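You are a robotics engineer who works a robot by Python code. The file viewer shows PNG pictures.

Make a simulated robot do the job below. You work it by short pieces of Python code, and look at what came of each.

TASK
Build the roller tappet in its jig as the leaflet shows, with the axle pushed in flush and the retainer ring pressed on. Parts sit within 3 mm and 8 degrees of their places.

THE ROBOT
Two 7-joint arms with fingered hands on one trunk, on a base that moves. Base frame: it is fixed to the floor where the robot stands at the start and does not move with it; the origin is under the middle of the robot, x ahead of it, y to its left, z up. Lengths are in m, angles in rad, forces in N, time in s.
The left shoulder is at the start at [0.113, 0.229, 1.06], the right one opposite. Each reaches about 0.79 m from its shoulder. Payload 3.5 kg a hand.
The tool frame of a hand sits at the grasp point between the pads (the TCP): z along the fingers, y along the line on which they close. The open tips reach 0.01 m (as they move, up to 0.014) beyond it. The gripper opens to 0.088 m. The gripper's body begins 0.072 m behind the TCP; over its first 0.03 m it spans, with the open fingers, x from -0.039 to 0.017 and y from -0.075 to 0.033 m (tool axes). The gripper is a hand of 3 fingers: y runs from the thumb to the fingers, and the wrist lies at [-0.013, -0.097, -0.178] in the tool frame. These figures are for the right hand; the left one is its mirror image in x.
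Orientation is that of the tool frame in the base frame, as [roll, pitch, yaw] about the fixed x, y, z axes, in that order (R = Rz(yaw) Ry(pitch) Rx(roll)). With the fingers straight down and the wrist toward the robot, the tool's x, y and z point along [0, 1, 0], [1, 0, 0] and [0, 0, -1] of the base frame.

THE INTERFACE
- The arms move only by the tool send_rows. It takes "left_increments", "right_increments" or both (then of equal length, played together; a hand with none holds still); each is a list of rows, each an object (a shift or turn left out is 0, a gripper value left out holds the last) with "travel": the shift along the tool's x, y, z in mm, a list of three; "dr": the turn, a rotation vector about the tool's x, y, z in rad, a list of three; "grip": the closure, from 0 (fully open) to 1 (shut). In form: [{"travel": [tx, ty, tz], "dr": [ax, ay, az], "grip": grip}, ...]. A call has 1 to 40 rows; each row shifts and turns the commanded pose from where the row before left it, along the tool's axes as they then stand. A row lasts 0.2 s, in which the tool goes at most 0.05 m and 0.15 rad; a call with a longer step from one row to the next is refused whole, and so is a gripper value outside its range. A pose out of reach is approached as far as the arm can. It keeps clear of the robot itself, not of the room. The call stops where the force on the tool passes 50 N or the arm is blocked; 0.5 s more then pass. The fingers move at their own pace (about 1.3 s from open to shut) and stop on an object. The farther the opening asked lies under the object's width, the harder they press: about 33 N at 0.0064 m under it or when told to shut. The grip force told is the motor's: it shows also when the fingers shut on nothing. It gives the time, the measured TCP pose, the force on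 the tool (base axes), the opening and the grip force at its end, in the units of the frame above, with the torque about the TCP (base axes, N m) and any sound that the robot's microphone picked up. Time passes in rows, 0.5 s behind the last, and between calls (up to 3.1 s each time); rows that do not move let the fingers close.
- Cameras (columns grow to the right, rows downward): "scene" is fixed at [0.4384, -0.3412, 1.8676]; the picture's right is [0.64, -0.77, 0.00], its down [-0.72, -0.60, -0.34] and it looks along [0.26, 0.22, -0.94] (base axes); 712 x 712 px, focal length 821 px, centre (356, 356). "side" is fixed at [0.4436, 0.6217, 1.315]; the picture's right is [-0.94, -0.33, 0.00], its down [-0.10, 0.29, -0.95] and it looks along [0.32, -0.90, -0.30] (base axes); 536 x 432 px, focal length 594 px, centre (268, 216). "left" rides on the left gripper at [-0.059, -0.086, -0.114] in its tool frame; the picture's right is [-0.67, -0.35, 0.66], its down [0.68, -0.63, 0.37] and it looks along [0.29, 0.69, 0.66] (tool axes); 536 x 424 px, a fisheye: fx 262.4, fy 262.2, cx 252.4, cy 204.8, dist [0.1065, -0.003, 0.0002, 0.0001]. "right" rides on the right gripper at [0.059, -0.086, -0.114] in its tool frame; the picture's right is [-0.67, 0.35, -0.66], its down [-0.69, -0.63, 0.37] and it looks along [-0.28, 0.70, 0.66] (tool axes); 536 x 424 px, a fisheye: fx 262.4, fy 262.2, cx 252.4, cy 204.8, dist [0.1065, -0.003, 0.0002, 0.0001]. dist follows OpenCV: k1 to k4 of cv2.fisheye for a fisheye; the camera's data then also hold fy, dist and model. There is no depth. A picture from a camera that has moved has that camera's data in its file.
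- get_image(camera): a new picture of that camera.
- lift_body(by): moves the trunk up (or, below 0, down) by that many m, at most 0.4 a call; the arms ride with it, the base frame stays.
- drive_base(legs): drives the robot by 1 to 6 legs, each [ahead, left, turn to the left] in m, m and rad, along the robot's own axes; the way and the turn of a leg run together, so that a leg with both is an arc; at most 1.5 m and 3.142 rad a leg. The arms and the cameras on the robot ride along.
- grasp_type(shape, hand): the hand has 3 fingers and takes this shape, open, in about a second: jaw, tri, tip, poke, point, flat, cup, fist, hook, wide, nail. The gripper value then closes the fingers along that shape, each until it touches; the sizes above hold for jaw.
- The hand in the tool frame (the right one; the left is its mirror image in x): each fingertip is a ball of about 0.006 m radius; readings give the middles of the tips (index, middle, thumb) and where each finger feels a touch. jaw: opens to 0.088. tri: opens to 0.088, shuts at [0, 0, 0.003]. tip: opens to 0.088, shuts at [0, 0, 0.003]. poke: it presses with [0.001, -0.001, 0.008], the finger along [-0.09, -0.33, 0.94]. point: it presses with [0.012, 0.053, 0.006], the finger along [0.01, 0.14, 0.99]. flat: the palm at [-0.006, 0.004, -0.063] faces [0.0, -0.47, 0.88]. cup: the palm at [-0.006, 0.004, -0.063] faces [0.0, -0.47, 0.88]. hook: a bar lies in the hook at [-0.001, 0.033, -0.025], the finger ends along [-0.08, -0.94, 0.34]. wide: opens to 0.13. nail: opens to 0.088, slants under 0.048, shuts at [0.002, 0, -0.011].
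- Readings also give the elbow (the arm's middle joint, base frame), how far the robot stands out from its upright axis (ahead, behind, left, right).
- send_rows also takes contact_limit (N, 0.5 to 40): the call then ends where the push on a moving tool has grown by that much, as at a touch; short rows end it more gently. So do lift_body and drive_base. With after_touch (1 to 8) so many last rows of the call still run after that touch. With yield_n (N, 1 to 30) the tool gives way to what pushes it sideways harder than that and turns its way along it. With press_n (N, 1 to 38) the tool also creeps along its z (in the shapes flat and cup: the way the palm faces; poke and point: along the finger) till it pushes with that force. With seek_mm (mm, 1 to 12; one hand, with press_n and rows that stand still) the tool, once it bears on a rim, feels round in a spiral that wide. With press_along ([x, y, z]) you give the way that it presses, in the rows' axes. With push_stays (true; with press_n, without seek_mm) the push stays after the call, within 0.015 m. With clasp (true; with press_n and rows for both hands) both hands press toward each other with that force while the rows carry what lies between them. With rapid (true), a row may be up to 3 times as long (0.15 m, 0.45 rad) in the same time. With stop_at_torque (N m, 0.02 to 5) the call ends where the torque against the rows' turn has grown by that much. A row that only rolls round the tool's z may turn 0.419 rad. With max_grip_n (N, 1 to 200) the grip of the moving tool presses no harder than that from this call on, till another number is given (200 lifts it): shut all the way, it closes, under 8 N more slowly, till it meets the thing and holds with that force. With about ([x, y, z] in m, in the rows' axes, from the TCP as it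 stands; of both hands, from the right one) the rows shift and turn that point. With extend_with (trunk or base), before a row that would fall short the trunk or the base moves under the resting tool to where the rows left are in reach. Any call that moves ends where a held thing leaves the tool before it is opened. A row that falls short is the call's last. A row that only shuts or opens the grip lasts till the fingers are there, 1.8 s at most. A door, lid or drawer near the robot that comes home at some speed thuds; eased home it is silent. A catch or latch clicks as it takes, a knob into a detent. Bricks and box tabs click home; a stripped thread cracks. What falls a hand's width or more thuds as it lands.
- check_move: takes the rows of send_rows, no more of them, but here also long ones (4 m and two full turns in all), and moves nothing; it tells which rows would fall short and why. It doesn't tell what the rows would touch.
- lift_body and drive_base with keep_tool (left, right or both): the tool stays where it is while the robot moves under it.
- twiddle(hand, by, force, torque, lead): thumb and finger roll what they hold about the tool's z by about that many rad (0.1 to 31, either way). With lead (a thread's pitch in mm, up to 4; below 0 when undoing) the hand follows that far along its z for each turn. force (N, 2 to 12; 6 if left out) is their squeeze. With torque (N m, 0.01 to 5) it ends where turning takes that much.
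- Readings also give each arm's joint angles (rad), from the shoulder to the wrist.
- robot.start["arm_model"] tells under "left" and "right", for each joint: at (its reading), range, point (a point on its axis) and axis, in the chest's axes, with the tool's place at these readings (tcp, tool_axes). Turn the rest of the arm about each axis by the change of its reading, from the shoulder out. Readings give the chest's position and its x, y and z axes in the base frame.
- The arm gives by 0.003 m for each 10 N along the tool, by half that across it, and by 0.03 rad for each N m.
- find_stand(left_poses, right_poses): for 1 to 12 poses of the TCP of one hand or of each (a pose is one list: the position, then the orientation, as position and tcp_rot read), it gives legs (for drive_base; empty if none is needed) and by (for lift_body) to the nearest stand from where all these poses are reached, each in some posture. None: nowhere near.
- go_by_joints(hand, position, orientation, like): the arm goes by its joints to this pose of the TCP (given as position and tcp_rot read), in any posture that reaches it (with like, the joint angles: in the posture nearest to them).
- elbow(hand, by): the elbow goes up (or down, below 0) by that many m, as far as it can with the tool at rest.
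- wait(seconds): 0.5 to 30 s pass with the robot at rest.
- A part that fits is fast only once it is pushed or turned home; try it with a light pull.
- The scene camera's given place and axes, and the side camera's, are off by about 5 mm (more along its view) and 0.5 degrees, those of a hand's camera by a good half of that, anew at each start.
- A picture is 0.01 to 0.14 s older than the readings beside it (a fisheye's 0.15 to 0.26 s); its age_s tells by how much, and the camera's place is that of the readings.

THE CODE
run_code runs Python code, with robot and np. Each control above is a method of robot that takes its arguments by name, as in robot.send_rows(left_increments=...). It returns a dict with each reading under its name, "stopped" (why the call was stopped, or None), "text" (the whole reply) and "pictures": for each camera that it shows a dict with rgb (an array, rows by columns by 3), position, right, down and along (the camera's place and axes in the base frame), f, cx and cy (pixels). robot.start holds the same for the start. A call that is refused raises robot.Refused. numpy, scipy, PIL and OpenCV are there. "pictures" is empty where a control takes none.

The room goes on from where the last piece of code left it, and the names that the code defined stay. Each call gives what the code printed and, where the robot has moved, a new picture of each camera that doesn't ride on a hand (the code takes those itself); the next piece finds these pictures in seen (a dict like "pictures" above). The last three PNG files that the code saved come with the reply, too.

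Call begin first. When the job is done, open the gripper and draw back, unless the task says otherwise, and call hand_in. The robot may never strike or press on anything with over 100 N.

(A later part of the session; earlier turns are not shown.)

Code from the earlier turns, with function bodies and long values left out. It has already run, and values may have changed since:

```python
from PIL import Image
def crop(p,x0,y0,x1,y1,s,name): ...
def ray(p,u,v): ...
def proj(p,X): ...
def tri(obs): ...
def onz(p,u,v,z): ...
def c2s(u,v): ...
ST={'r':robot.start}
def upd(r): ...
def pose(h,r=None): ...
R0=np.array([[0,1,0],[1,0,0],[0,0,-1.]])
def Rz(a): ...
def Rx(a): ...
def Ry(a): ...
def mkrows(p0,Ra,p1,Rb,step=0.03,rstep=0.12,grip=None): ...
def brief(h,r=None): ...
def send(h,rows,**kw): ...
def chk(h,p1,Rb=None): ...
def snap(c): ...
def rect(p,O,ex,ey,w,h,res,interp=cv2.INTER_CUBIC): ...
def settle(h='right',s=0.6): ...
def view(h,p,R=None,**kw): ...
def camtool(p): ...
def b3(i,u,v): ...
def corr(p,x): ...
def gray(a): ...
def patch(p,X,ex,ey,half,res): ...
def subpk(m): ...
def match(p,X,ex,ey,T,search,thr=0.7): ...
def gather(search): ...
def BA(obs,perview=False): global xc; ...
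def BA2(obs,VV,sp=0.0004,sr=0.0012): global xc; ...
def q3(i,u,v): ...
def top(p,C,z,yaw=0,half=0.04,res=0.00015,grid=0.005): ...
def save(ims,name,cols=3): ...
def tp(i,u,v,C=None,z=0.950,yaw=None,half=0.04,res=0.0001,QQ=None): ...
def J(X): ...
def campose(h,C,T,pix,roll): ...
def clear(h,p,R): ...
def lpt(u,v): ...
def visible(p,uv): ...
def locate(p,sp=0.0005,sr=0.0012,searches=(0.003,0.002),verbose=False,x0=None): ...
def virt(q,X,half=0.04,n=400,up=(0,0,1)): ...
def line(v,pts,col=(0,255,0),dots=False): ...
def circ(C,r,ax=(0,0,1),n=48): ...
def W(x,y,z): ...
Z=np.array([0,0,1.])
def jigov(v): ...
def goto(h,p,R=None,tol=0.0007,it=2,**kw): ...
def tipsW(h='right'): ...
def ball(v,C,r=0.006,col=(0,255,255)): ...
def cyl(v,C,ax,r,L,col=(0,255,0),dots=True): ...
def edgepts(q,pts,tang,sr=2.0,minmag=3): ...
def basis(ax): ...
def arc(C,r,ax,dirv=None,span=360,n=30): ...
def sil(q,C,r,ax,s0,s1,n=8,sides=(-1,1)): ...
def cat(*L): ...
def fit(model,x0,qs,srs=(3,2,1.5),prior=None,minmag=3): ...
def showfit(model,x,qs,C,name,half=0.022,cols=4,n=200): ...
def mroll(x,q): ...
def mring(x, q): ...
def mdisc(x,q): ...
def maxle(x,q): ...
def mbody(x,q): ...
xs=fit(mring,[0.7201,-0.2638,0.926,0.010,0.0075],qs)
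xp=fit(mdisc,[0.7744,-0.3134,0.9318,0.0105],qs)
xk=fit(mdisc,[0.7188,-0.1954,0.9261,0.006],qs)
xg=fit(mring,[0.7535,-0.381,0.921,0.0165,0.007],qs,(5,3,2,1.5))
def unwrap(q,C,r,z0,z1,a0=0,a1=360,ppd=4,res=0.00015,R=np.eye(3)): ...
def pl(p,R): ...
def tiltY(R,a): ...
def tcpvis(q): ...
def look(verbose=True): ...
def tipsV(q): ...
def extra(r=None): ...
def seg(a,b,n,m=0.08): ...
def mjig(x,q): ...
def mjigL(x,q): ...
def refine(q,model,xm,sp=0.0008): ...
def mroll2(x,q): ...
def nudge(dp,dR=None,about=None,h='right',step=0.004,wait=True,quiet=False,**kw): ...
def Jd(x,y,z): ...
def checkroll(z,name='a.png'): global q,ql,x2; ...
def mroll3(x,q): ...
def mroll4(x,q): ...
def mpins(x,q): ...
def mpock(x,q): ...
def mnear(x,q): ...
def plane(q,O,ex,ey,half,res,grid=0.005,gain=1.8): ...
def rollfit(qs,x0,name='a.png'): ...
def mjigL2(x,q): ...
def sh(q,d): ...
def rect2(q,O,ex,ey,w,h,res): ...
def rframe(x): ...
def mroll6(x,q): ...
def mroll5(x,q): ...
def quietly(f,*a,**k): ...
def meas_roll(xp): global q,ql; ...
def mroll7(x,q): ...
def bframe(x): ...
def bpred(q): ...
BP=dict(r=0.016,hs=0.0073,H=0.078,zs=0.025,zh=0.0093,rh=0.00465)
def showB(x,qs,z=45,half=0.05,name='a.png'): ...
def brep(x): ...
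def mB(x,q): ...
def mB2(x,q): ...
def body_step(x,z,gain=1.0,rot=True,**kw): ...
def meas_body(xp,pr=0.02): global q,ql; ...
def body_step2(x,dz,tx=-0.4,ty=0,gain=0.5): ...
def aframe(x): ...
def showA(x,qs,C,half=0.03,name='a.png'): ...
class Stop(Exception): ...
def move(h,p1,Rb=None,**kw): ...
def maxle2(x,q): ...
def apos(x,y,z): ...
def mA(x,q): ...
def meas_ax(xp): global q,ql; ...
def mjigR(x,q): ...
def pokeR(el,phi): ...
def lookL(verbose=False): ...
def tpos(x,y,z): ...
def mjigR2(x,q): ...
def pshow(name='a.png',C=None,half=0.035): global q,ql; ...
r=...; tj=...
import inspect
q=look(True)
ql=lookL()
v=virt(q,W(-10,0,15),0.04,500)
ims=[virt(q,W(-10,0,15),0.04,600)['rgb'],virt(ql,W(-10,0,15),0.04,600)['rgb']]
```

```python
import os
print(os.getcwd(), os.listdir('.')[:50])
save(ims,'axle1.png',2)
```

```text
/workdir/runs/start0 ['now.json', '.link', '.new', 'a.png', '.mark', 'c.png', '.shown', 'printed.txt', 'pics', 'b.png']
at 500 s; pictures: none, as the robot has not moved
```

View /workdir/runs/start0/axle1.png

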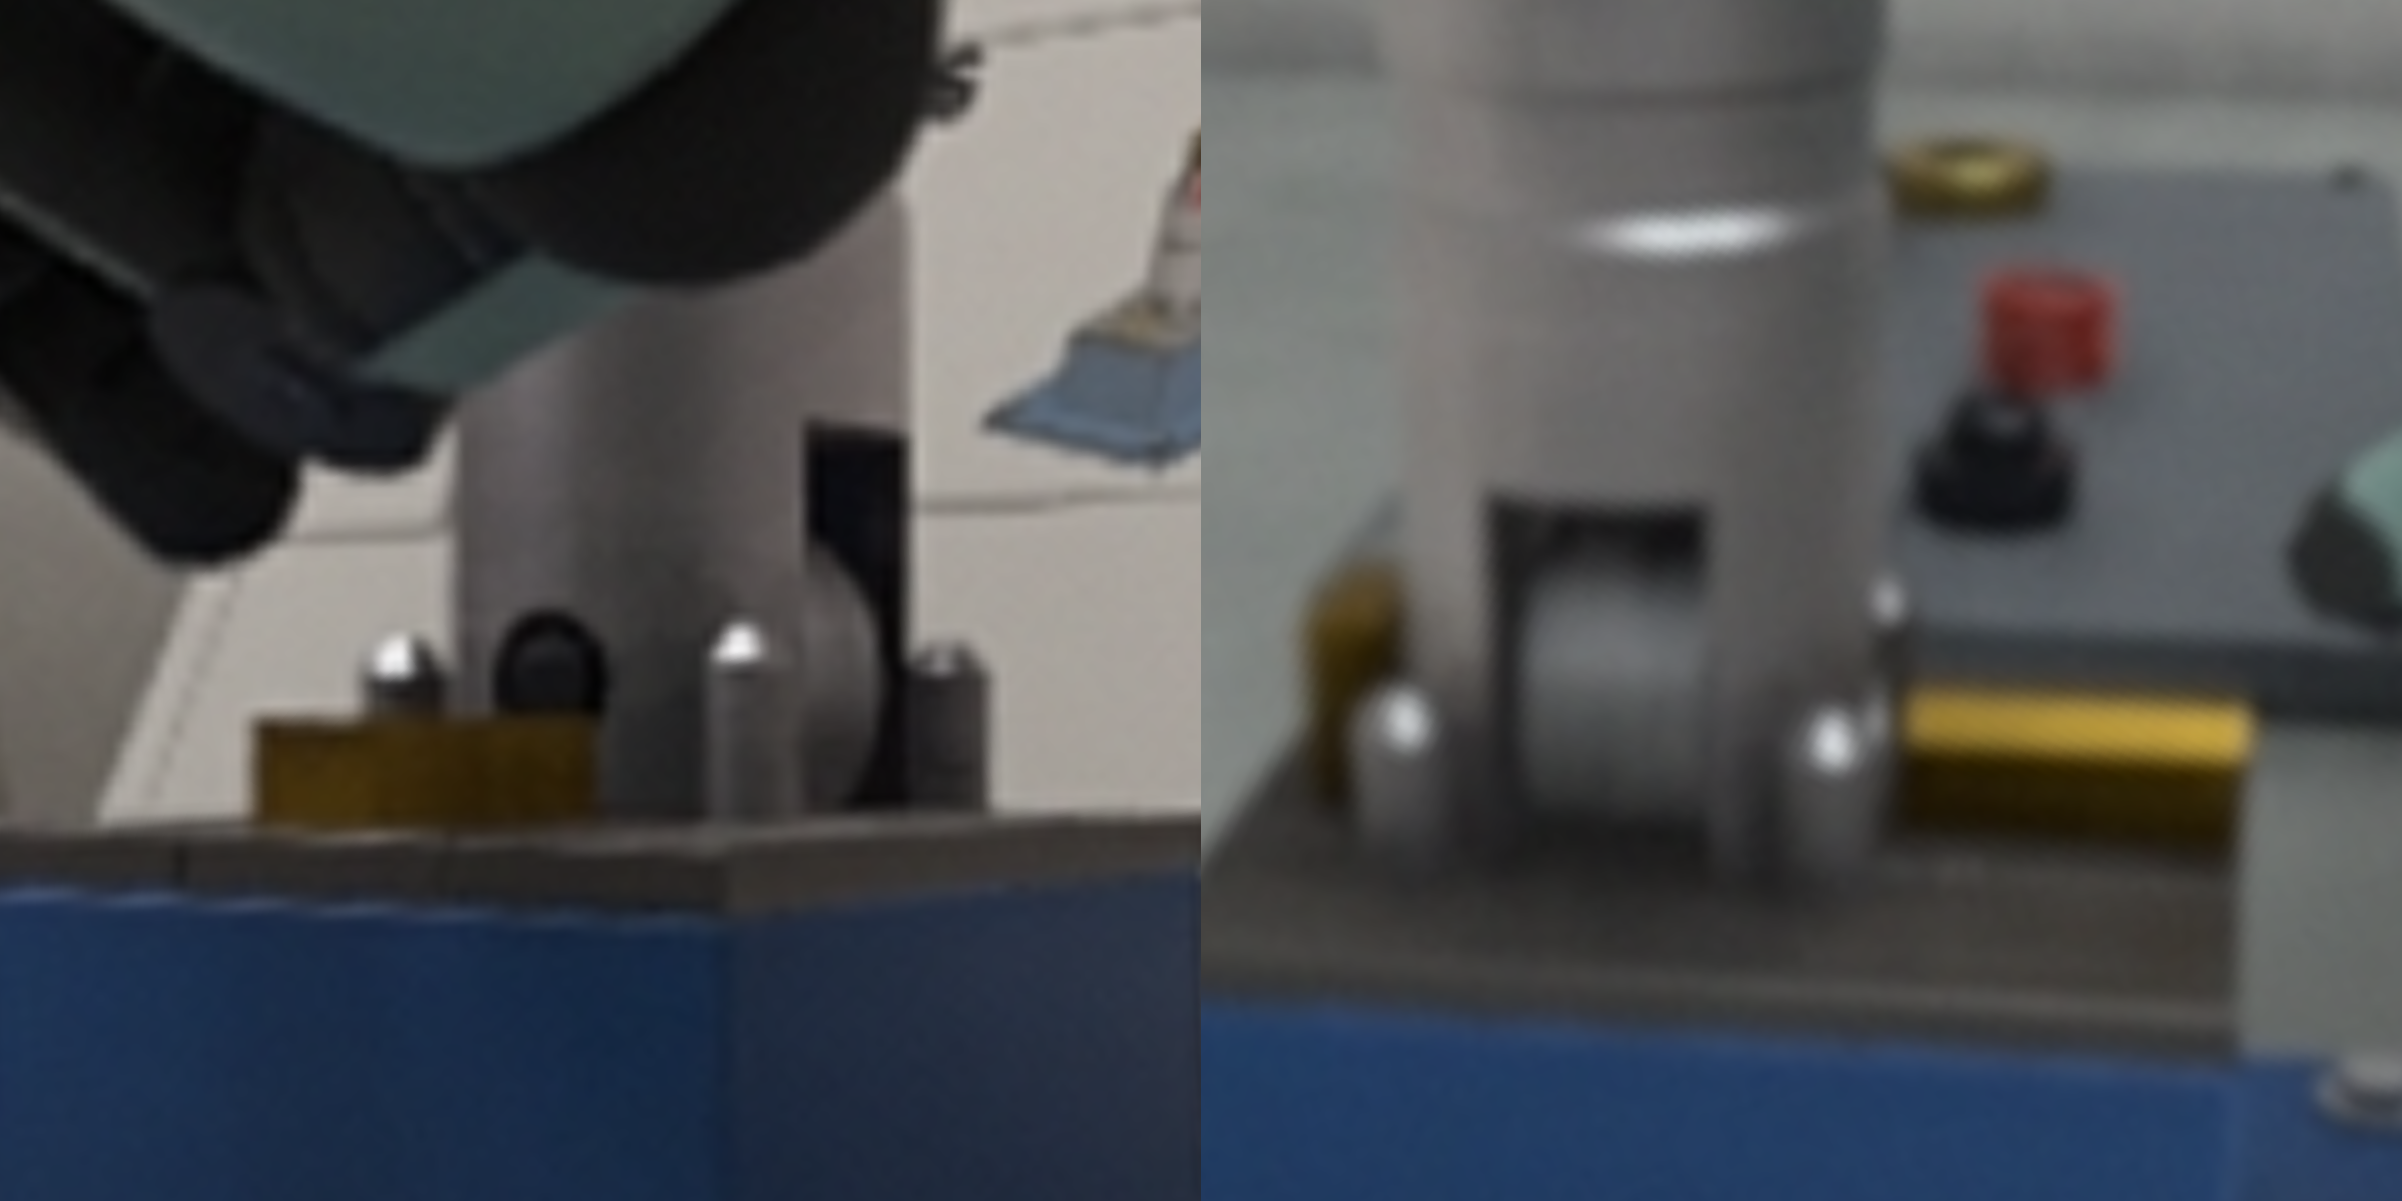

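```python
q=look(False); ql=lookL()
print('right cam J',J(q['position']),'left cam J',J(ql['position']))
import cv2
def gam(im,g=0.6): return (255*(im/255.)**g).astype(np.uint8)
ims=[]
for qq in (q,ql):
    v=virt(qq,W(-16,0,9.7),0.014,250)
    im=gam(v['rgb']).copy()
    im2=im.copy()
    for xx,col in ((-16,(0,255,0)),(-18,(255,0,0))):
        P=np.array([W(xx,4.1*np.cos(a),9.7+4.1*np.sin(a)) for a in np.linspace(0,2*np.pi,40)])
        uv=proj(v,P)
        for u in uv: cv2.circle(im2,(int(round(u[0])),int(round(u[1]))),1,col,-1)
    ims+= [im,im2]
save(ims,'a.png',2)
```

```text
right cam J [-161.7075 -102.3435    6.1863] left cam J [-36.702 191.625  82.811]
at 500 s; pictures: a.png
```

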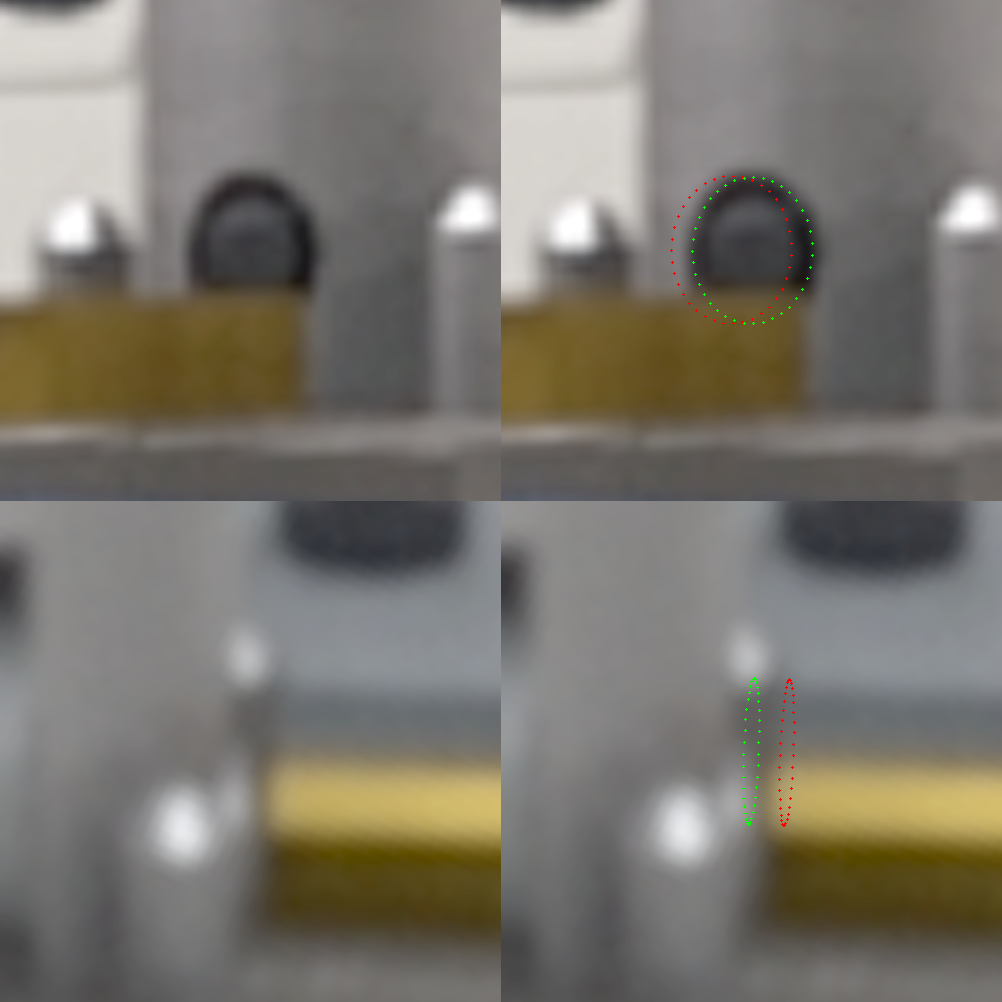

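```python
p,R=pose('right')
nudge(np.array([-0.02,-0.02,0.05]),step=0.02)
p,R=pose('right')
p1=np.array([0.66,-0.10,1.09])
print(chk('right',p1,R))
move('right',p1,R,step=0.03)
p2=np.array([0.70,-0.22,1.06])
print(chk('right',p2,R0))
print(ST['r'].get('right_elbow'))
Image.fromarray(snap('left')['rgb']).save('b.png')
```

```text
right t 501.8 pos [ 0.6481 -0.0355  1.0224] rot [2.488, 0.827, 2.821] F [0.4, 0.2, -0.8] M [0.02, 0.0, -0.01] w 0.0 gf 0.1 stop None
   meanF [0.08, -0.41, 0.05]
every row is in reach
right fingertips at the last pose, as now bent (base frame): [[0.66, -0.097, 1.089], [0.636, -0.118, 1.116], [0.632, -0.114, 1.104]]
right t 503.0 pos [ 0.6589 -0.0984  1.0905] rot [2.488, 0.827, 2.821] F [-0.9, -0.1, 0.7] M [-0.02, 0.01, -0.02] w 0.0 gf 0.0 stop None
every row is in reach
right fingertips at the last pose, as now bent (base frame): [[0.702, -0.218, 1.059], [0.698, -0.227, 1.1], [0.698, -0.215, 1.095]]
[0.4264, -0.4688, 1.01]
at 503 s; pictures: scene, side, b.png
```

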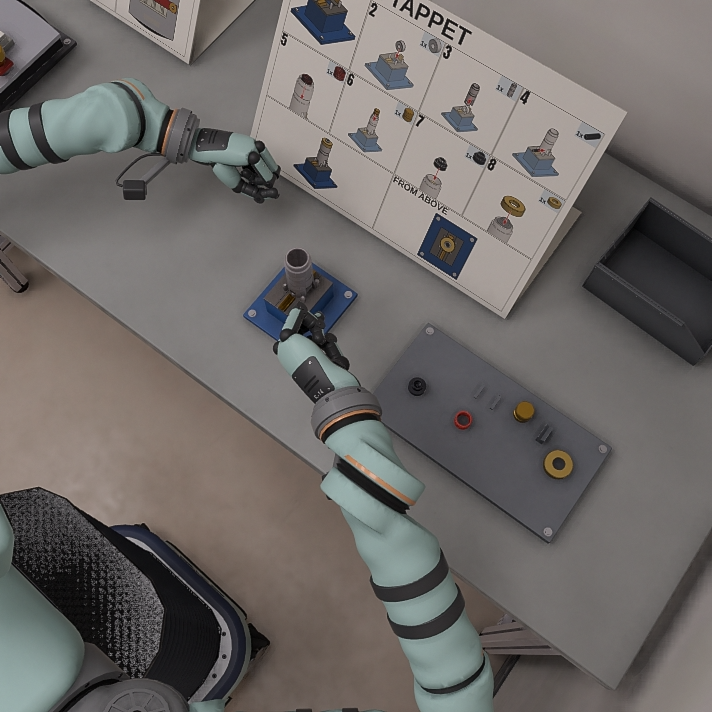

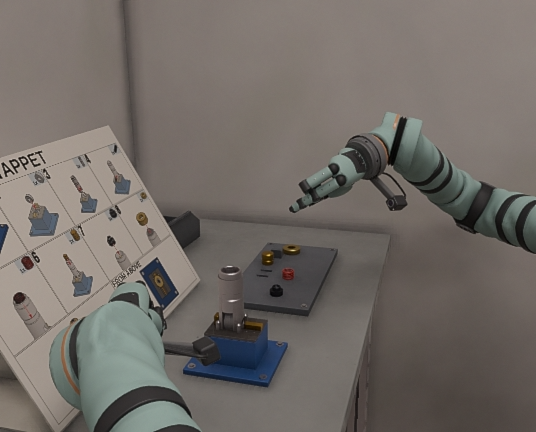

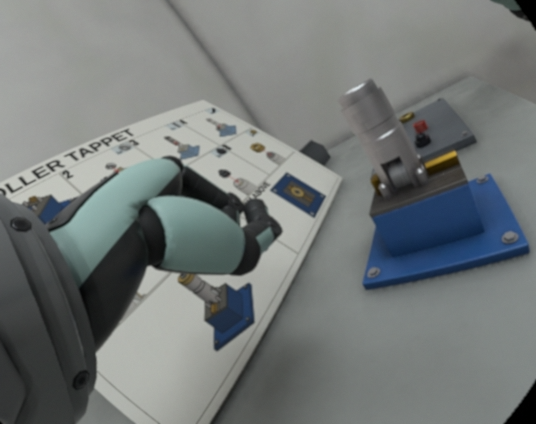

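```python
move('right',p2,R0,step=0.03)
r=robot.grasp_type(shape='tri',hand='right'); upd(r)
print(ST['r'].get('right_elbow'), ST['r'].get('right_joints'))
q=look(True)
sc=snap('scene')
im=sc['rgb'][40:320,260:600]
Image.fromarray(cv2.resize(im,None,fx=3,fy=3,interpolation=cv2.INTER_CUBIC)).save('a.png')
Image.fromarray(q['rgb']).save('b.png')
```

```text
right t 506.5 pos [ 0.7009 -0.2197  1.0607] rot [-3.138, 0.0, 1.572] F [0.4, 0.8, -0.2] M [0.04, -0.01, -0.01] w 0.0 gf 0.0 stop None
[0.438, -0.4431, 1.1278] None
loc right ['j4', 't1', 't2', 'L2', 'L3', 'L4', 'L5', 'L6', 'L10', 'L11', 'L13'] rms 0.06 [ 0.26  0.18 -1.16  0.29 -0.26  0.24]
vis tcp [ 0.7011 -0.2205  1.0602] vis-meas mm [ 0.34 -1.17 -0.58] rot deg [-0.02  0.01 -0.05]
at 508 s; pictures: scene, side, a.png, b.png
```

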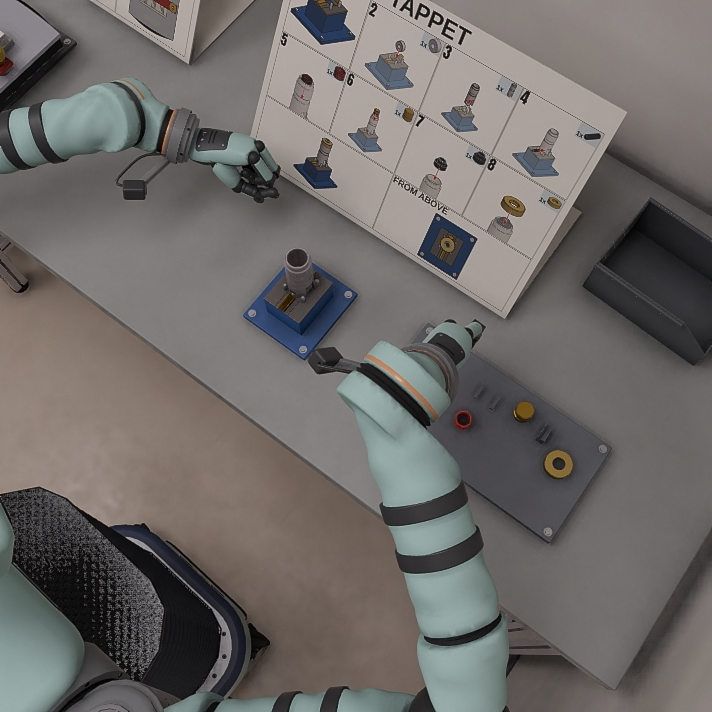

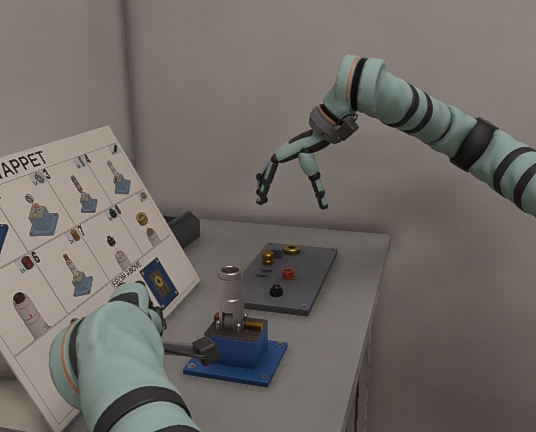

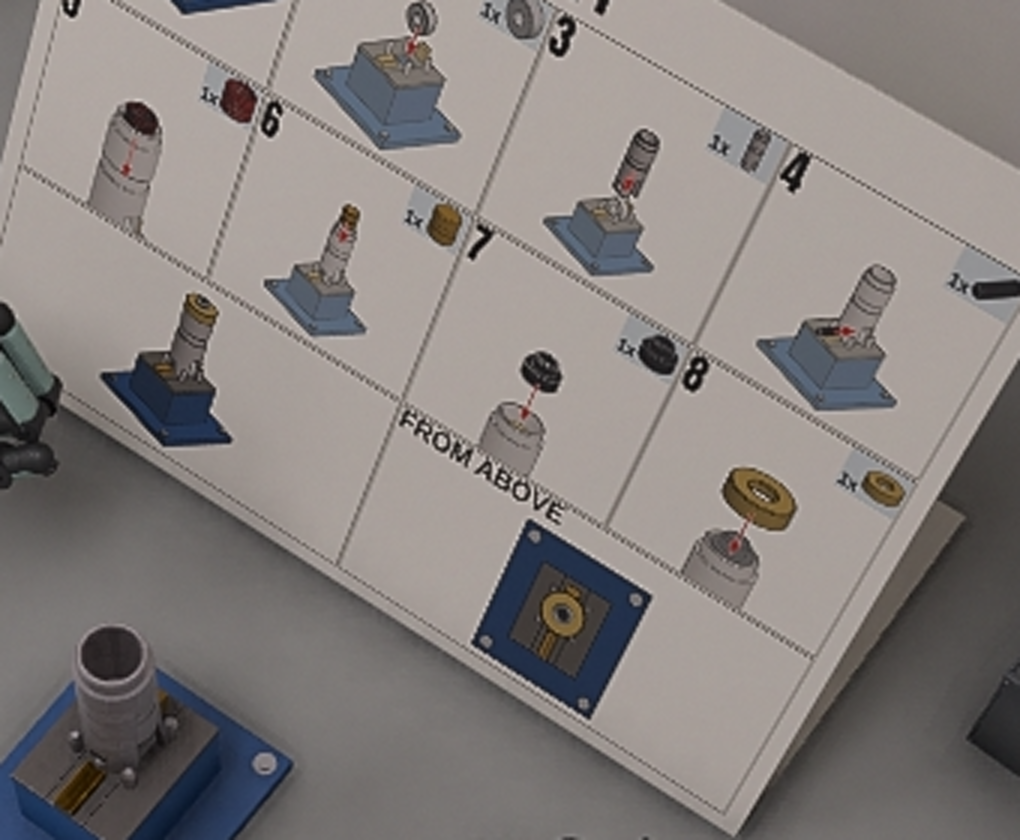

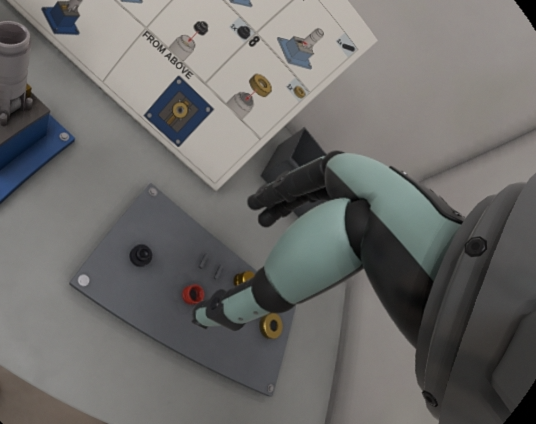

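```python
pl,Rl=pose('left')
pL2=pl+np.array([0,0,0.03])
print(chk('left',pL2,Rl))
move('left',pL2,Rl,step=0.01)
print(xs,xp,xk,xg)
goto('right',np.array([xs[0],xs[1],0.955]),R0,step=0.025,grip=0.56)
settle('right',0.6); extra()
q=look(True); print(tipsV(q))
ql=lookL(True)
ims=[virt(q,np.array([xs[0],xs[1],0.925]),0.04,250)['rgb'],virt(ql,W(0,0,70),0.04,250)['rgb']]
save(ims,'a.png',2)
```

```text
every row is in reach
left fingertips at the last pose, as now bent (base frame): [[0.764, 0.117, 1.045], [0.774, 0.123, 1.041], [0.77, 0.079, 1.033]]
left t 508.8 pos [0.7782 0.0879 1.0079] rot [2.504, 0.224, 0.55] F [0.0, -1.6, 0.6] M [0.01, 0.0, 0.0] w 0.0 gf 0.0 stop None
[ 0.7197 -0.2637  0.9258  0.008   0.008 ] [ 0.7741 -0.313   0.9319  0.0107] [ 0.7186 -0.1951  0.927   0.0048] [ 0.7505 -0.382   0.9219  0.0163  0.0075]
right t 513.5 pos [ 0.7202 -0.264   0.9548] rot [3.14, 0.002, 1.573] F [-0.4, 0.1, 0.3] M [0.01, -0.01, 0.02] w 0.0385 gf 0.0 stop None
   right_mean force: [0.3, 0.17, -0.2]
   right_fingertips: [[0.007, 0.0258, 0.0027], [-0.0079, 0.0246, 0.0034], [0.0004, -0.025, 0.0024]]
loc right ['t1', 'L4'] rms 0.10 [-0.07 -0.1  -0.72 -0.58  0.03  1.29]
vis tcp [ 0.7208 -0.2626  0.9542] vis-meas mm [ 0.61  1.36 -0.58] rot deg [ 0.03 -0.16 -0.09]
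[[ 0.7466 -0.2556  0.9516]
 [ 0.7454 -0.2705  0.9509]
 [ 0.6958 -0.2623  0.9517]]
at 514 s; pictures: scene, side, a.png
```

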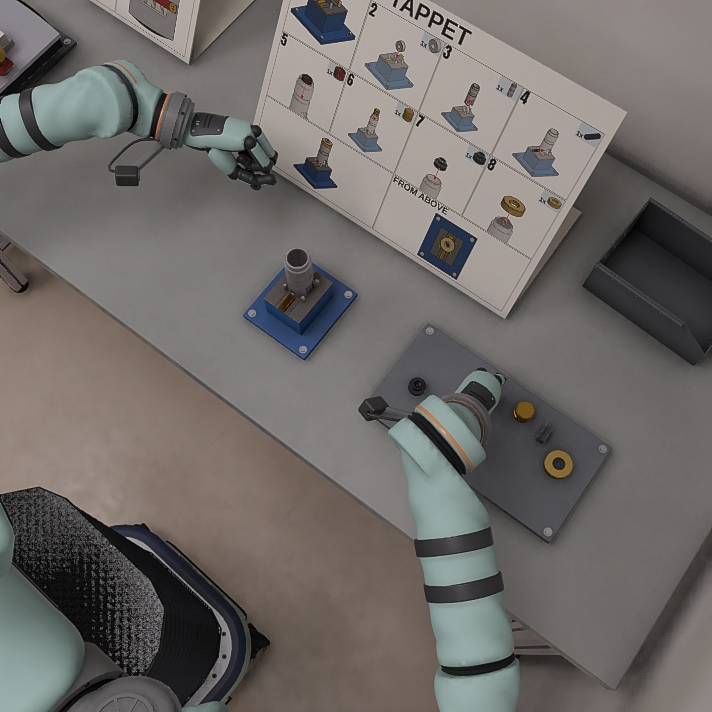

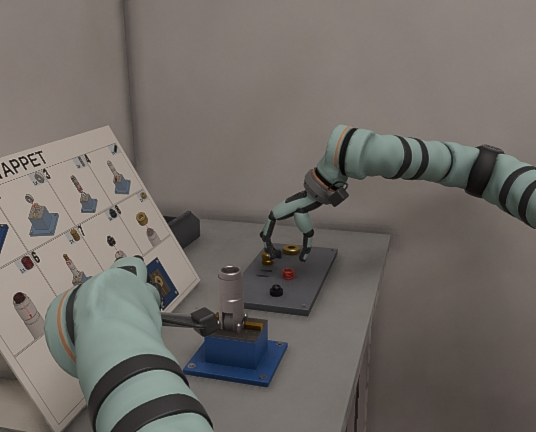

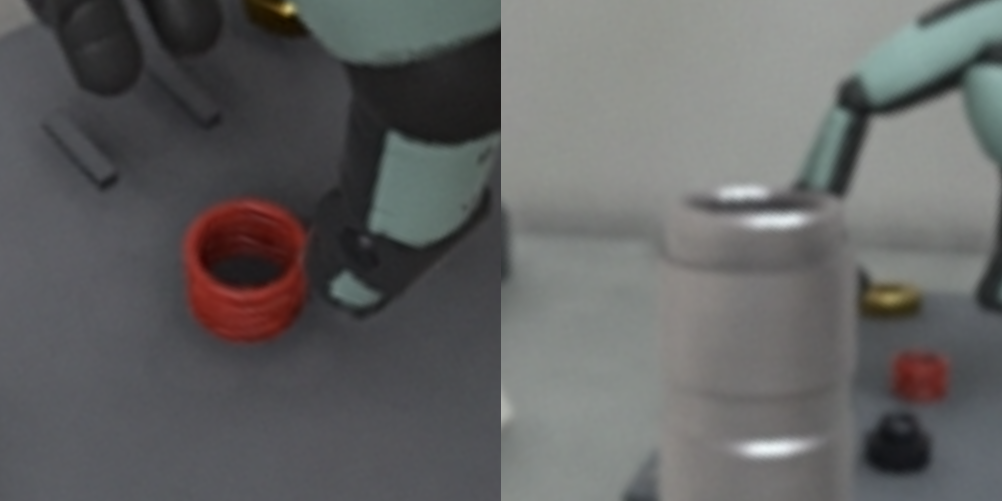

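```python
def axof(x): 
    a=np.array([x[3],x[4],1.0]);return a/np.linalg.norm(a)
def mcyl(x,q):  # x: top centre(3), tilt(2), r, h
    C=x[:3];ax=axof(x);r=x[5];h=x[6];d=q['position']-C
    return cat(arc(C,r,ax,-d,150,16),sil(q,C,r,ax,-h*0.9,-h*0.1,8),arc(C-ax*h,r,ax,d,150,16))
x0=np.r_[xs[:3],0,0,0.0098,0.0132]
x=fit(mcyl,x0,[q],(3,2,1.5),prior=[.003,.003,.00001,1e-5,1e-5,.002,.002])
xsp=x.copy()
print('spring - vp (mm)',(x[:3]-q['vp'])*1000)
showfit(mcyl,x,[q],x[:3]-Z*0.005,'a.png',cols=1,n=250)
```

```text
fit n 55 med 0.13 [ 0.72   -0.263   0.9258  0.      0.      0.0098  0.0127]
spring - vp (mm) [ -0.7625  -0.3986 -28.3698]
at 514 s; pictures: a.png
```

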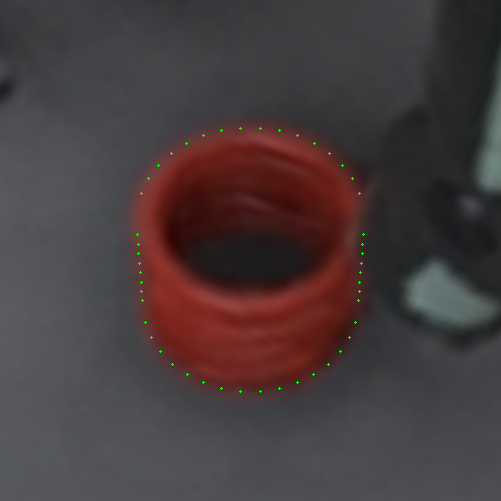

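```python
S0=xsp[:3].copy()
send('right',[{'grip':0.65}]); 
q=look(False)
tgt=np.array([S0[0]-0.0006,S0[1]+0.0004,0.938])
nudge(tgt-q['vp'],step=0.006); extra()
q=look(True)
x=fit(mcyl,xsp,[q],(3,2,1.5),prior=[.003,.003,.00001,1e-5,1e-5,1e-5,1e-5])
print('spring - vp (mm)',(x[:3]-q['vp'])*1000); print((tipsV(q)-x[:3])*1000)
showfit(mcyl,x,[q],x[:3]-Z*0.000,'a.png',half=0.035,cols=1,n=250)
```

```text
right t 517.0 pos [ 0.718  -0.2634  0.938 ] rot [3.14, 0.002, 1.573] F [-0.4, 0.2, 0.3] M [-0.03, -0.03, -0.04] w 0.0313 gf 0.0 stop None
   meanF [0.08, 0.09, 0.06]
   right_mean force: [0.08, 0.09, 0.06]
   right_fingertips: [[0.0066, 0.0212, 0.003], [-0.007, 0.0213, 0.0035], [0.0003, -0.0217, 0.0023]]
loc right ['t1'] rms 0.02 [-0.3  -0.1  -0.3   0.05 -0.33  0.07]
vis tcp [ 0.7191 -0.2631  0.9374] vis-meas mm [ 1.05  0.26 -0.57] rot deg [ 0.06 -0.07 -0.09]
fit n 48 med 0.10 [ 0.7198 -0.2629  0.9258  0.      0.      0.0098  0.0127]
spring - vp (mm) [  0.7873   0.2877 -11.5841]
[[ 20.4164   6.3243   8.6379]
 [ 20.5276  -7.2757   8.1514]
 [-22.4807  -0.0052   9.2225]]
at 517 s; pictures: scene, side, a.png
```

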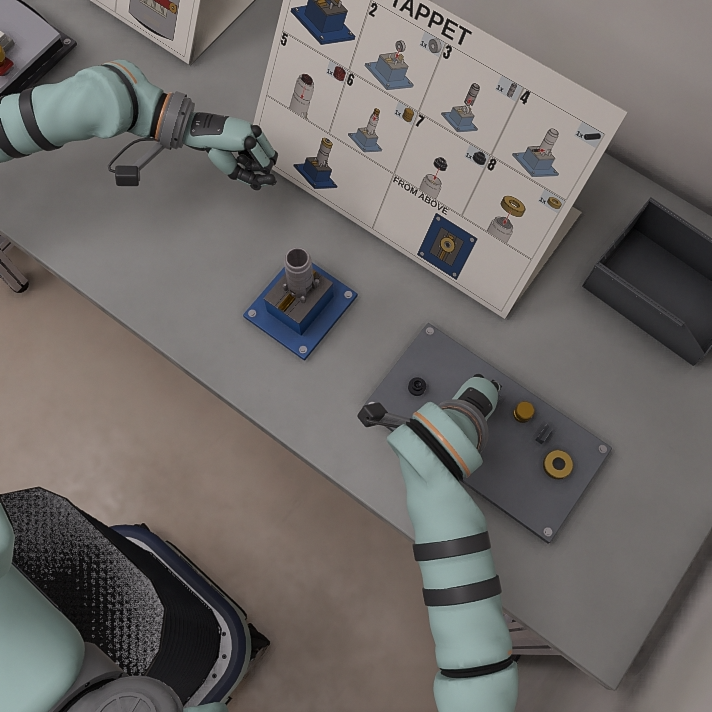

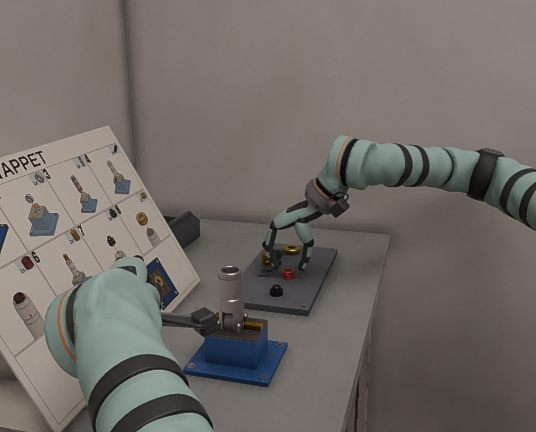

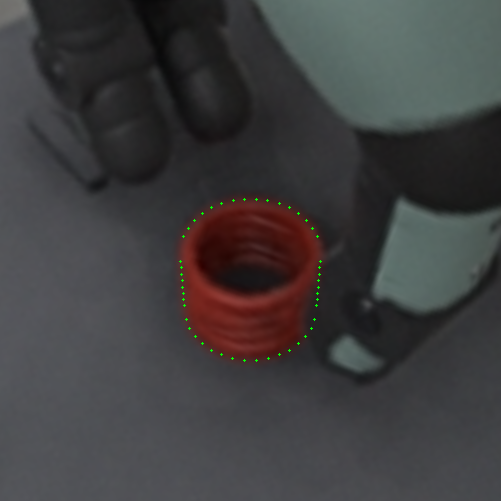

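```python
nudge([0,0.0003,-0.0115],step=0.003,contact_limit=3); extra()
q=look(True)
x=fit(mcyl,xsp,[q],(3,2,1.5),prior=[.003,.003,.00001,1e-5,1e-5,1e-5,1e-5])
print('spring - vp (mm)',(x[:3]-q['vp'])*1000); print((tipsV(q)-x[:3])*1000)
im1=showfit(mcyl,x,[q],x[:3],None,half=0.035,cols=1,n=250)
d=(x[:3]-q['vp'])*1000
if abs(d[0]-0.7)<1.5 and abs(d[1]+0.3)<1.5 and -1<d[2]<1.5:
    r=send('right',[{'grip':1.0}],max_grip_n=5); settle('right',0.8); brief('right'); extra()
    q=look(True)
    x=fit(mcyl,x,[q],(3,2,1.5),prior=[.003,.003,.00001,1e-5,1e-5,1e-5,1e-5])
    print('spring - vp (mm)',(x[:3]-q['vp'])*1000); print((tipsV(q)-x[:3])*1000)
    im1+=showfit(mcyl,x,[q],x[:3],None,half=0.035,cols=1,n=250)
save(im1,'a.png',len(im1))
```

```text
right t 518.9 pos [ 0.7186 -0.2634  0.9255] rot [3.14, 0.002, 1.573] F [-0.4, 0.6, -1.3] M [0.04, -0.01, -0.03] w 0.0313 gf 0.1 stop None
   meanF [0.21, -0.04, -0.06]
   right_mean force: [0.21, -0.04, -0.06]
   right_fingertips: [[0.0066, 0.0212, 0.003], [-0.007, 0.0213, 0.0035], [0.0003, -0.0217, 0.0023]]
loc right ['t1'] rms 0.02 [-0.07  0.66 -0.08 -0.27 -0.08 -0.27]
vis tcp [ 0.7192 -0.2619  0.9252] vis-meas mm [ 0.55  1.46 -0.3 ] rot deg [ 0.09 -0.12 -0.02]
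fit n 54 med 0.12 [ 0.7197 -0.2625  0.9258  0.      0.      0.0098  0.0127]
spring - vp (mm) [ 0.5467 -0.5834  0.652 ]
[[ 20.6506   7.2211  -3.577 ]
 [ 20.7776  -6.3805  -4.0699]
 [-22.2373   0.8429  -3.0319]]
right t 521.0 pos [ 0.7186 -0.2634  0.9255] rot [3.14, 0.002, 1.573] F [0.4, 0.6, 0.4] M [-0.01, 0.01, -0.01] w 0.0143 gf 4.8 stop None
   right_mean force: [0.01, 0.15, 0.14]
   right_fingertips: [[0.0071, 0.0114, 0.0026], [-0.0072, 0.0121, 0.0027], [-0.0002, -0.0149, 0.0021]]
   right_touch: [[0.0043, 0.0071, 0.003], [-0.0051, 0.0076, 0.0036], [0.0014, -0.0099, 0.002]]
loc right ['t1'] rms 0.02 [-0.06  0.66 -0.07 -0.27 -0.07 -0.27]
vis tcp [ 0.7192 -0.2619  0.9252] vis-meas mm [ 0.57  1.48 -0.31] rot deg [ 0.09 -0.12 -0.02]
fit n 44 med 0.12 [ 0.7175 -0.2625  0.9258  0.      0.      0.0098  0.0127]
spring - vp (mm) [-1.7009 -0.6216  0.6642]
[[ 13.0965   7.7421  -3.2261]
 [ 13.8233  -6.5564  -3.3178]
 [-13.19     0.3928  -2.8175]]
at 521 s; pictures: scene, side, a.png
```

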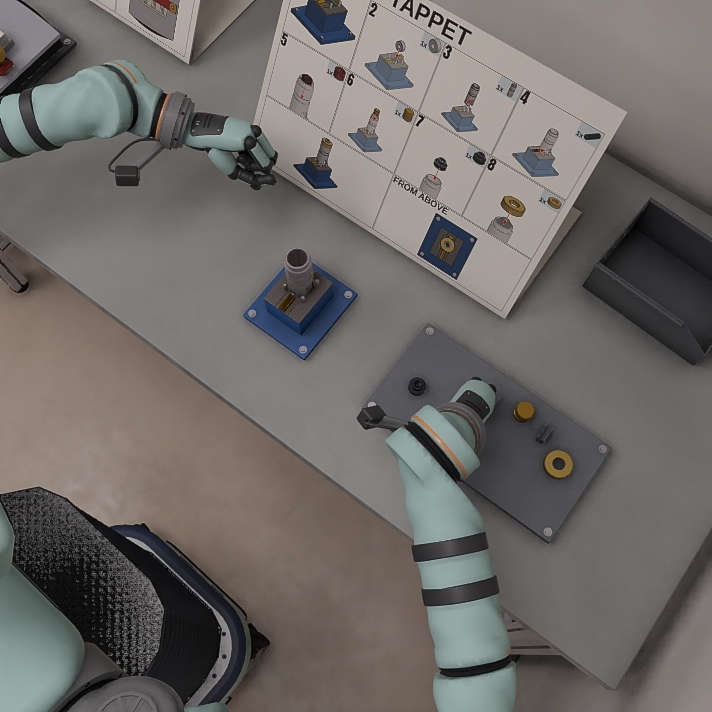

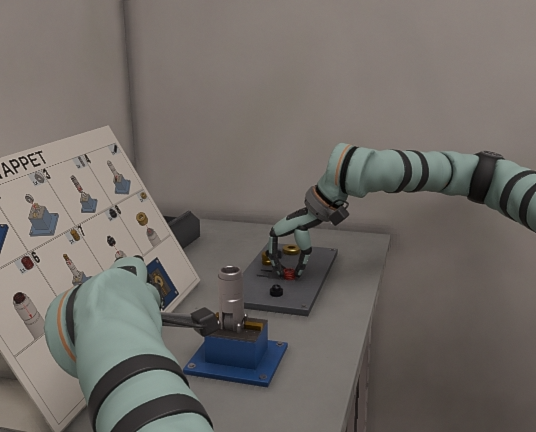

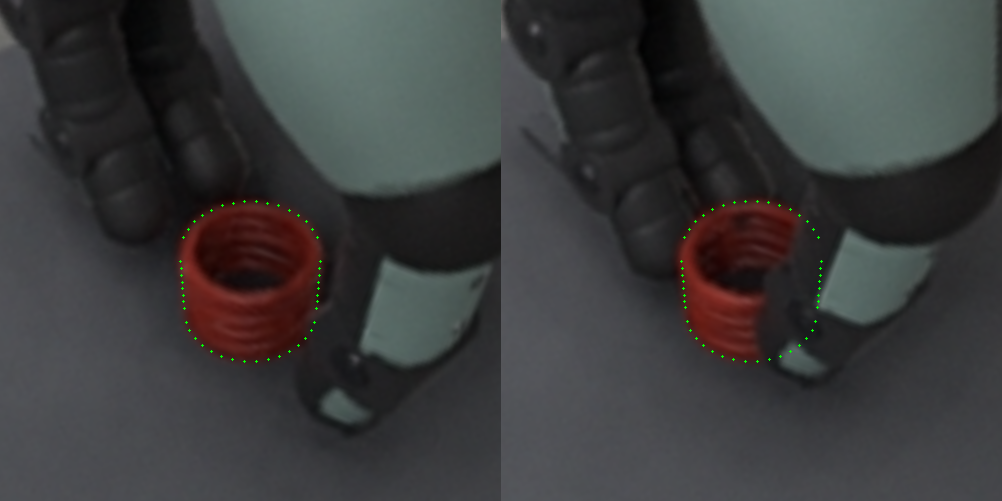

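```python
nudge([0,0,0.02],step=0.005); extra()
p,R=pose('right')
move('right',np.array([p[0],p[1],1.065]),R0,step=0.02)
B0=W(0,0,77)
goto('right',np.array([B0[0]+0.001,B0[1],1.060]),R0,step=0.02); extra()
q=look(True); ql=lookL()
ims=[virt(q,W(0,0,88),0.04,250)['rgb'],virt(ql,W(0,0,88),0.04,250)['rgb']]
save(ims,'a.png',2)
```

```text
right t 523.0 pos [ 0.7199 -0.2637  0.9467] rot [3.14, 0.002, 1.573] F [-0.4, 0.1, -0.6] M [0.0, -0.01, 0.0] w 0.0143 gf 4.6 stop None
   meanF [-0.08, -0.07, -0.31]
   right_mean force: [-0.08, -0.07, -0.31]
   right_fingertips: [[0.0071, 0.0114, 0.0026], [-0.0072, 0.0121, 0.0027], [-0.0002, -0.0149, 0.0021]]
   right_touch: [[0.0031, 0.0072, 0.0027], [-0.0058, 0.0084, 0.0031], [0.0008, -0.0093, 0.0018]]
right t 524.6 pos [ 0.7188 -0.2607  1.0658] rot [3.14, 0.002, 1.573] F [0.5, 0.2, -0.6] M [-0.02, 0.04, -0.01] w 0.0143 gf 4.8 stop None
right t 530.9 pos [ 0.7158 -0.0114  1.0593] rot [-3.137, -0.004, 1.572] F [0.2, -0.2, -0.2] M [0.03, -0.01, 0.01] w 0.0122 gf 4.9 stop None
   right_mean force: [-0.03, -0.01, 0.4]
   right_fingertips: [[0.0071, 0.0114, 0.0026], [-0.008, 0.0122, 0.0044], [-0.0002, -0.0149, 0.0021]]
   right_touch: [[0.0056, 0.0076, 0.0026], [-0.0047, 0.009, 0.003], [0.0009, -0.0095, 0.0033]]
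loc right ['j1', 'j2', 'j3', 't1', 't2', 'L0', 'L1', 'L3', 'L7', 'L8', 'L9', 'L12'] rms 0.13 [0.12 0.23 0.62 0.4  0.61 1.43]
vis tcp [ 0.7169 -0.0123  1.0602] vis-meas mm [ 1.08 -0.94  0.86] rot deg [-0.13 -0.06 -0.05]
at 531 s; pictures: scene, side, a.png
```

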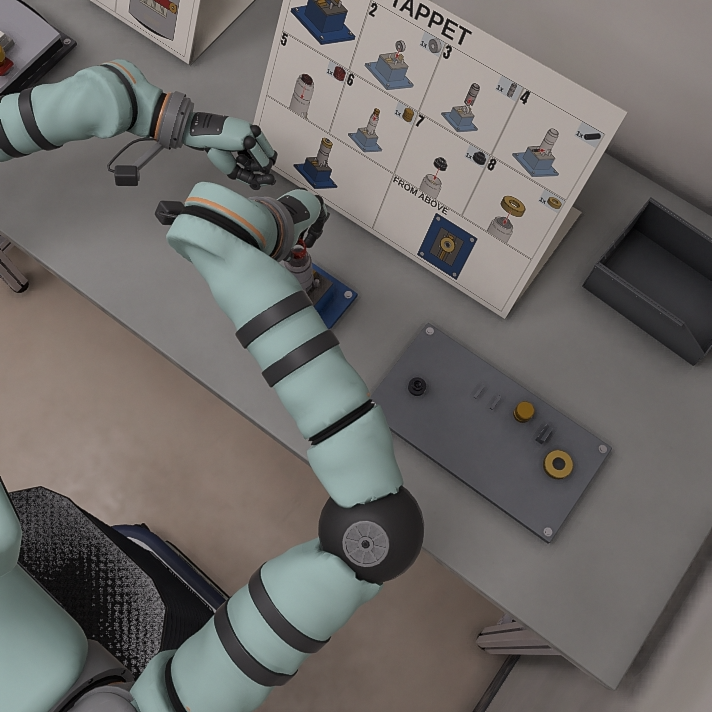

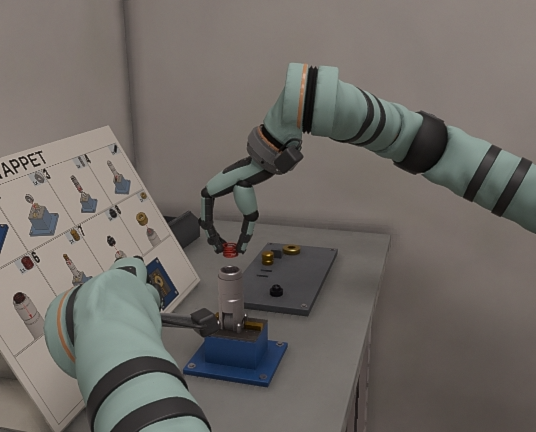

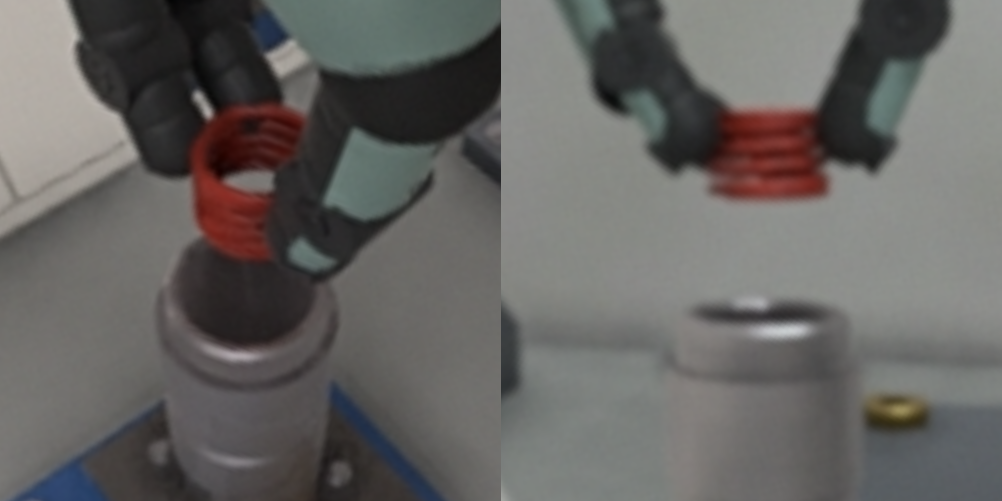

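```python
def mtop(x,q): # top centre(3), rn, ri, hn
    C=x[:3];rn,ri,hn=x[3:6];d=q['position']-C;d[2]=0
    if q['cam']=='left':
        return cat(sil(q,C,rn,Z,-0.007,-0.002,5),sil(q,C,0.016,Z,-0.028,-0.012,8),arc(C-Z*hn,rn,Z,d,100,10),arc(C,ri,Z,d,110,10))
    dl=Rz(-20)@d
    return cat(arc(C,ri,Z,dl,190,24),arc(C-Z*hn,rn,Z,d,110,12),sil(q,C,0.016,Z,-0.028,-0.012,8))
xt=fit(mtop,np.r_[W(0,0,77),0.014,0.012,0.009],[q,ql],(3,2,1.5),prior=[.003,.003,.003,.002,.002,.002])
print(J(xt[:3]),xt[3:]*1000)
def mspr(x,q):
    C=x[:3];ax=axof(x);r=0.0098;h=0.0127;d=q['position']-C;d[2]=0
    if q['cam']=='left':
        return cat(sil(q,C,r,ax,-h*1.0,-h*0.85,3),arc(C-ax*h,r,ax,d,110,10),arc(C,r,ax,d,80,8))
    return cat(arc(C,r,ax,Rz(35)@-d,120,16),sil(q,C,r,ax,-h*0.9,-h*0.1,8,(-1,)),arc(C-ax*h,r,ax,Rz(-35)@d,85,12))
x=fit(mspr,np.r_[q['vp']+[-0.001,-0.0006,0.0006],0,0],[q,ql],(3,2,1.5),prior=[.003,.003,.003,.05,.05])
print(J(x[:3]),np.degrees(x[3:]),'bottom-mouth',(x[:3]-axof(x)*0.0127-xt[:3])*1000)
both=lambda xx,qq: cat(mtop(xt,qq),mspr(x,qq))
showfit(both,x,[q,ql],W(0,0,88),'a.png',half=0.035,cols=2,n=280)
```

```text
fit n 77 med 0.22 [ 0.7148 -0.0099  1.0284  0.0124  0.0113  0.0092]
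[-0.4669  1.1035 78.3667] [12.432  11.2996  9.1573]
fit n 56 med 0.16 [ 0.7151 -0.0124  1.06   -0.0587  0.0306]
[ -0.3006  -1.4354 110.0139] [-3.3625  1.7512] bottom-mouth [ 1.0694 -2.9106 18.9749]
at 531 s; pictures: a.png
```

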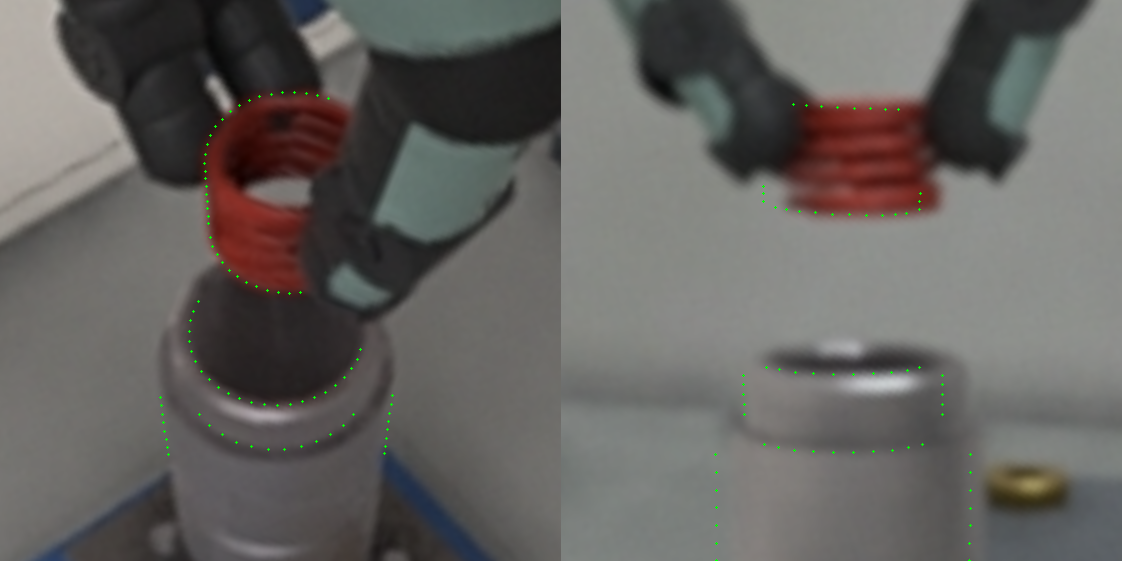

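```python
def mtopR(x,q):
    C=x[:3];rn,ri,hn=x[3:6];d=q['position']-C;d[2]=0
    if q['cam']=='left':
        return cat(sil(q,C,rn,Z,-0.007,-0.002,5),sil(q,C,0.016,Z,-0.035,-0.012,10),arc(C-Z*hn,rn,Z,d,100,10),arc(C,ri,Z,d,110,10))
    return cat(arc(C,ri,Z,Rz(-20)@d,190,24),sil(q,C,0.016,Z,-0.05,-0.010,16))
xt=fit(mtopR,np.r_[W(0,0,77),0.01375,0.0115,0.009],[q],(3,2,1.5),prior=[.003,.003,.0005,1e-5,.002,1e-5])
print(J(xt[:3]),xt[3:]*1000)
ql2=sh(ql,np.array([0.002,0,0]))
ql2=refine(ql2,mtopR,xt,sp=0.002)
xl=fit(mtopR,xt,[ql2],(2,1.5),prior=[.003,1e-5,.003,.002,1e-5,.002])
print(J(xl[:3]),xl[3:]*1000)
x=fit(mspr,np.r_[q['vp']+[-0.001,-0.0006,0.0006],0,0],[q,ql2],(3,2,1.5),prior=[.003,.003,.003,.05,.05])
print(J(x[:3]),np.degrees(x[3:]),'bottom-mouth',(x[:3]-axof(x)*0.0127-xt[:3])*1000, 'in hand',(x[:3]-q['vp'])*1000)
both=lambda xx,qq: cat(mtopR(xt,qq),mspr(x,qq))
showfit(both,x,[q,ql2],W(0,0,88),'a.png',half=0.035,cols=2,n=280)
```

```text
fit n 49 med 0.18 [ 0.7159 -0.0106  1.0272  0.0138  0.0116  0.009 ]
[ 0.6027  0.2905 77.1907] [13.75   11.5945  9.    ]
refine left [ 0.69 -0.64 -1.26] n 37 med 0.22
fit n 43 med 0.17 [ 0.7158 -0.0106  1.0271  0.0139  0.0116  0.0088]
[ 0.447   0.3003 77.135 ] [13.9289 11.5945  8.7943]
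fit n 64 med 0.18 [ 0.7162 -0.0129  1.0589  0.0029  0.0228]
[  0.7291  -1.9638 108.9224] [0.1644 1.3059] bottom-mouth [ 0.2316 -2.5312 19.0351] in hand [-0.6861 -0.5418 -1.2372]
at 531 s; pictures: a.png
```

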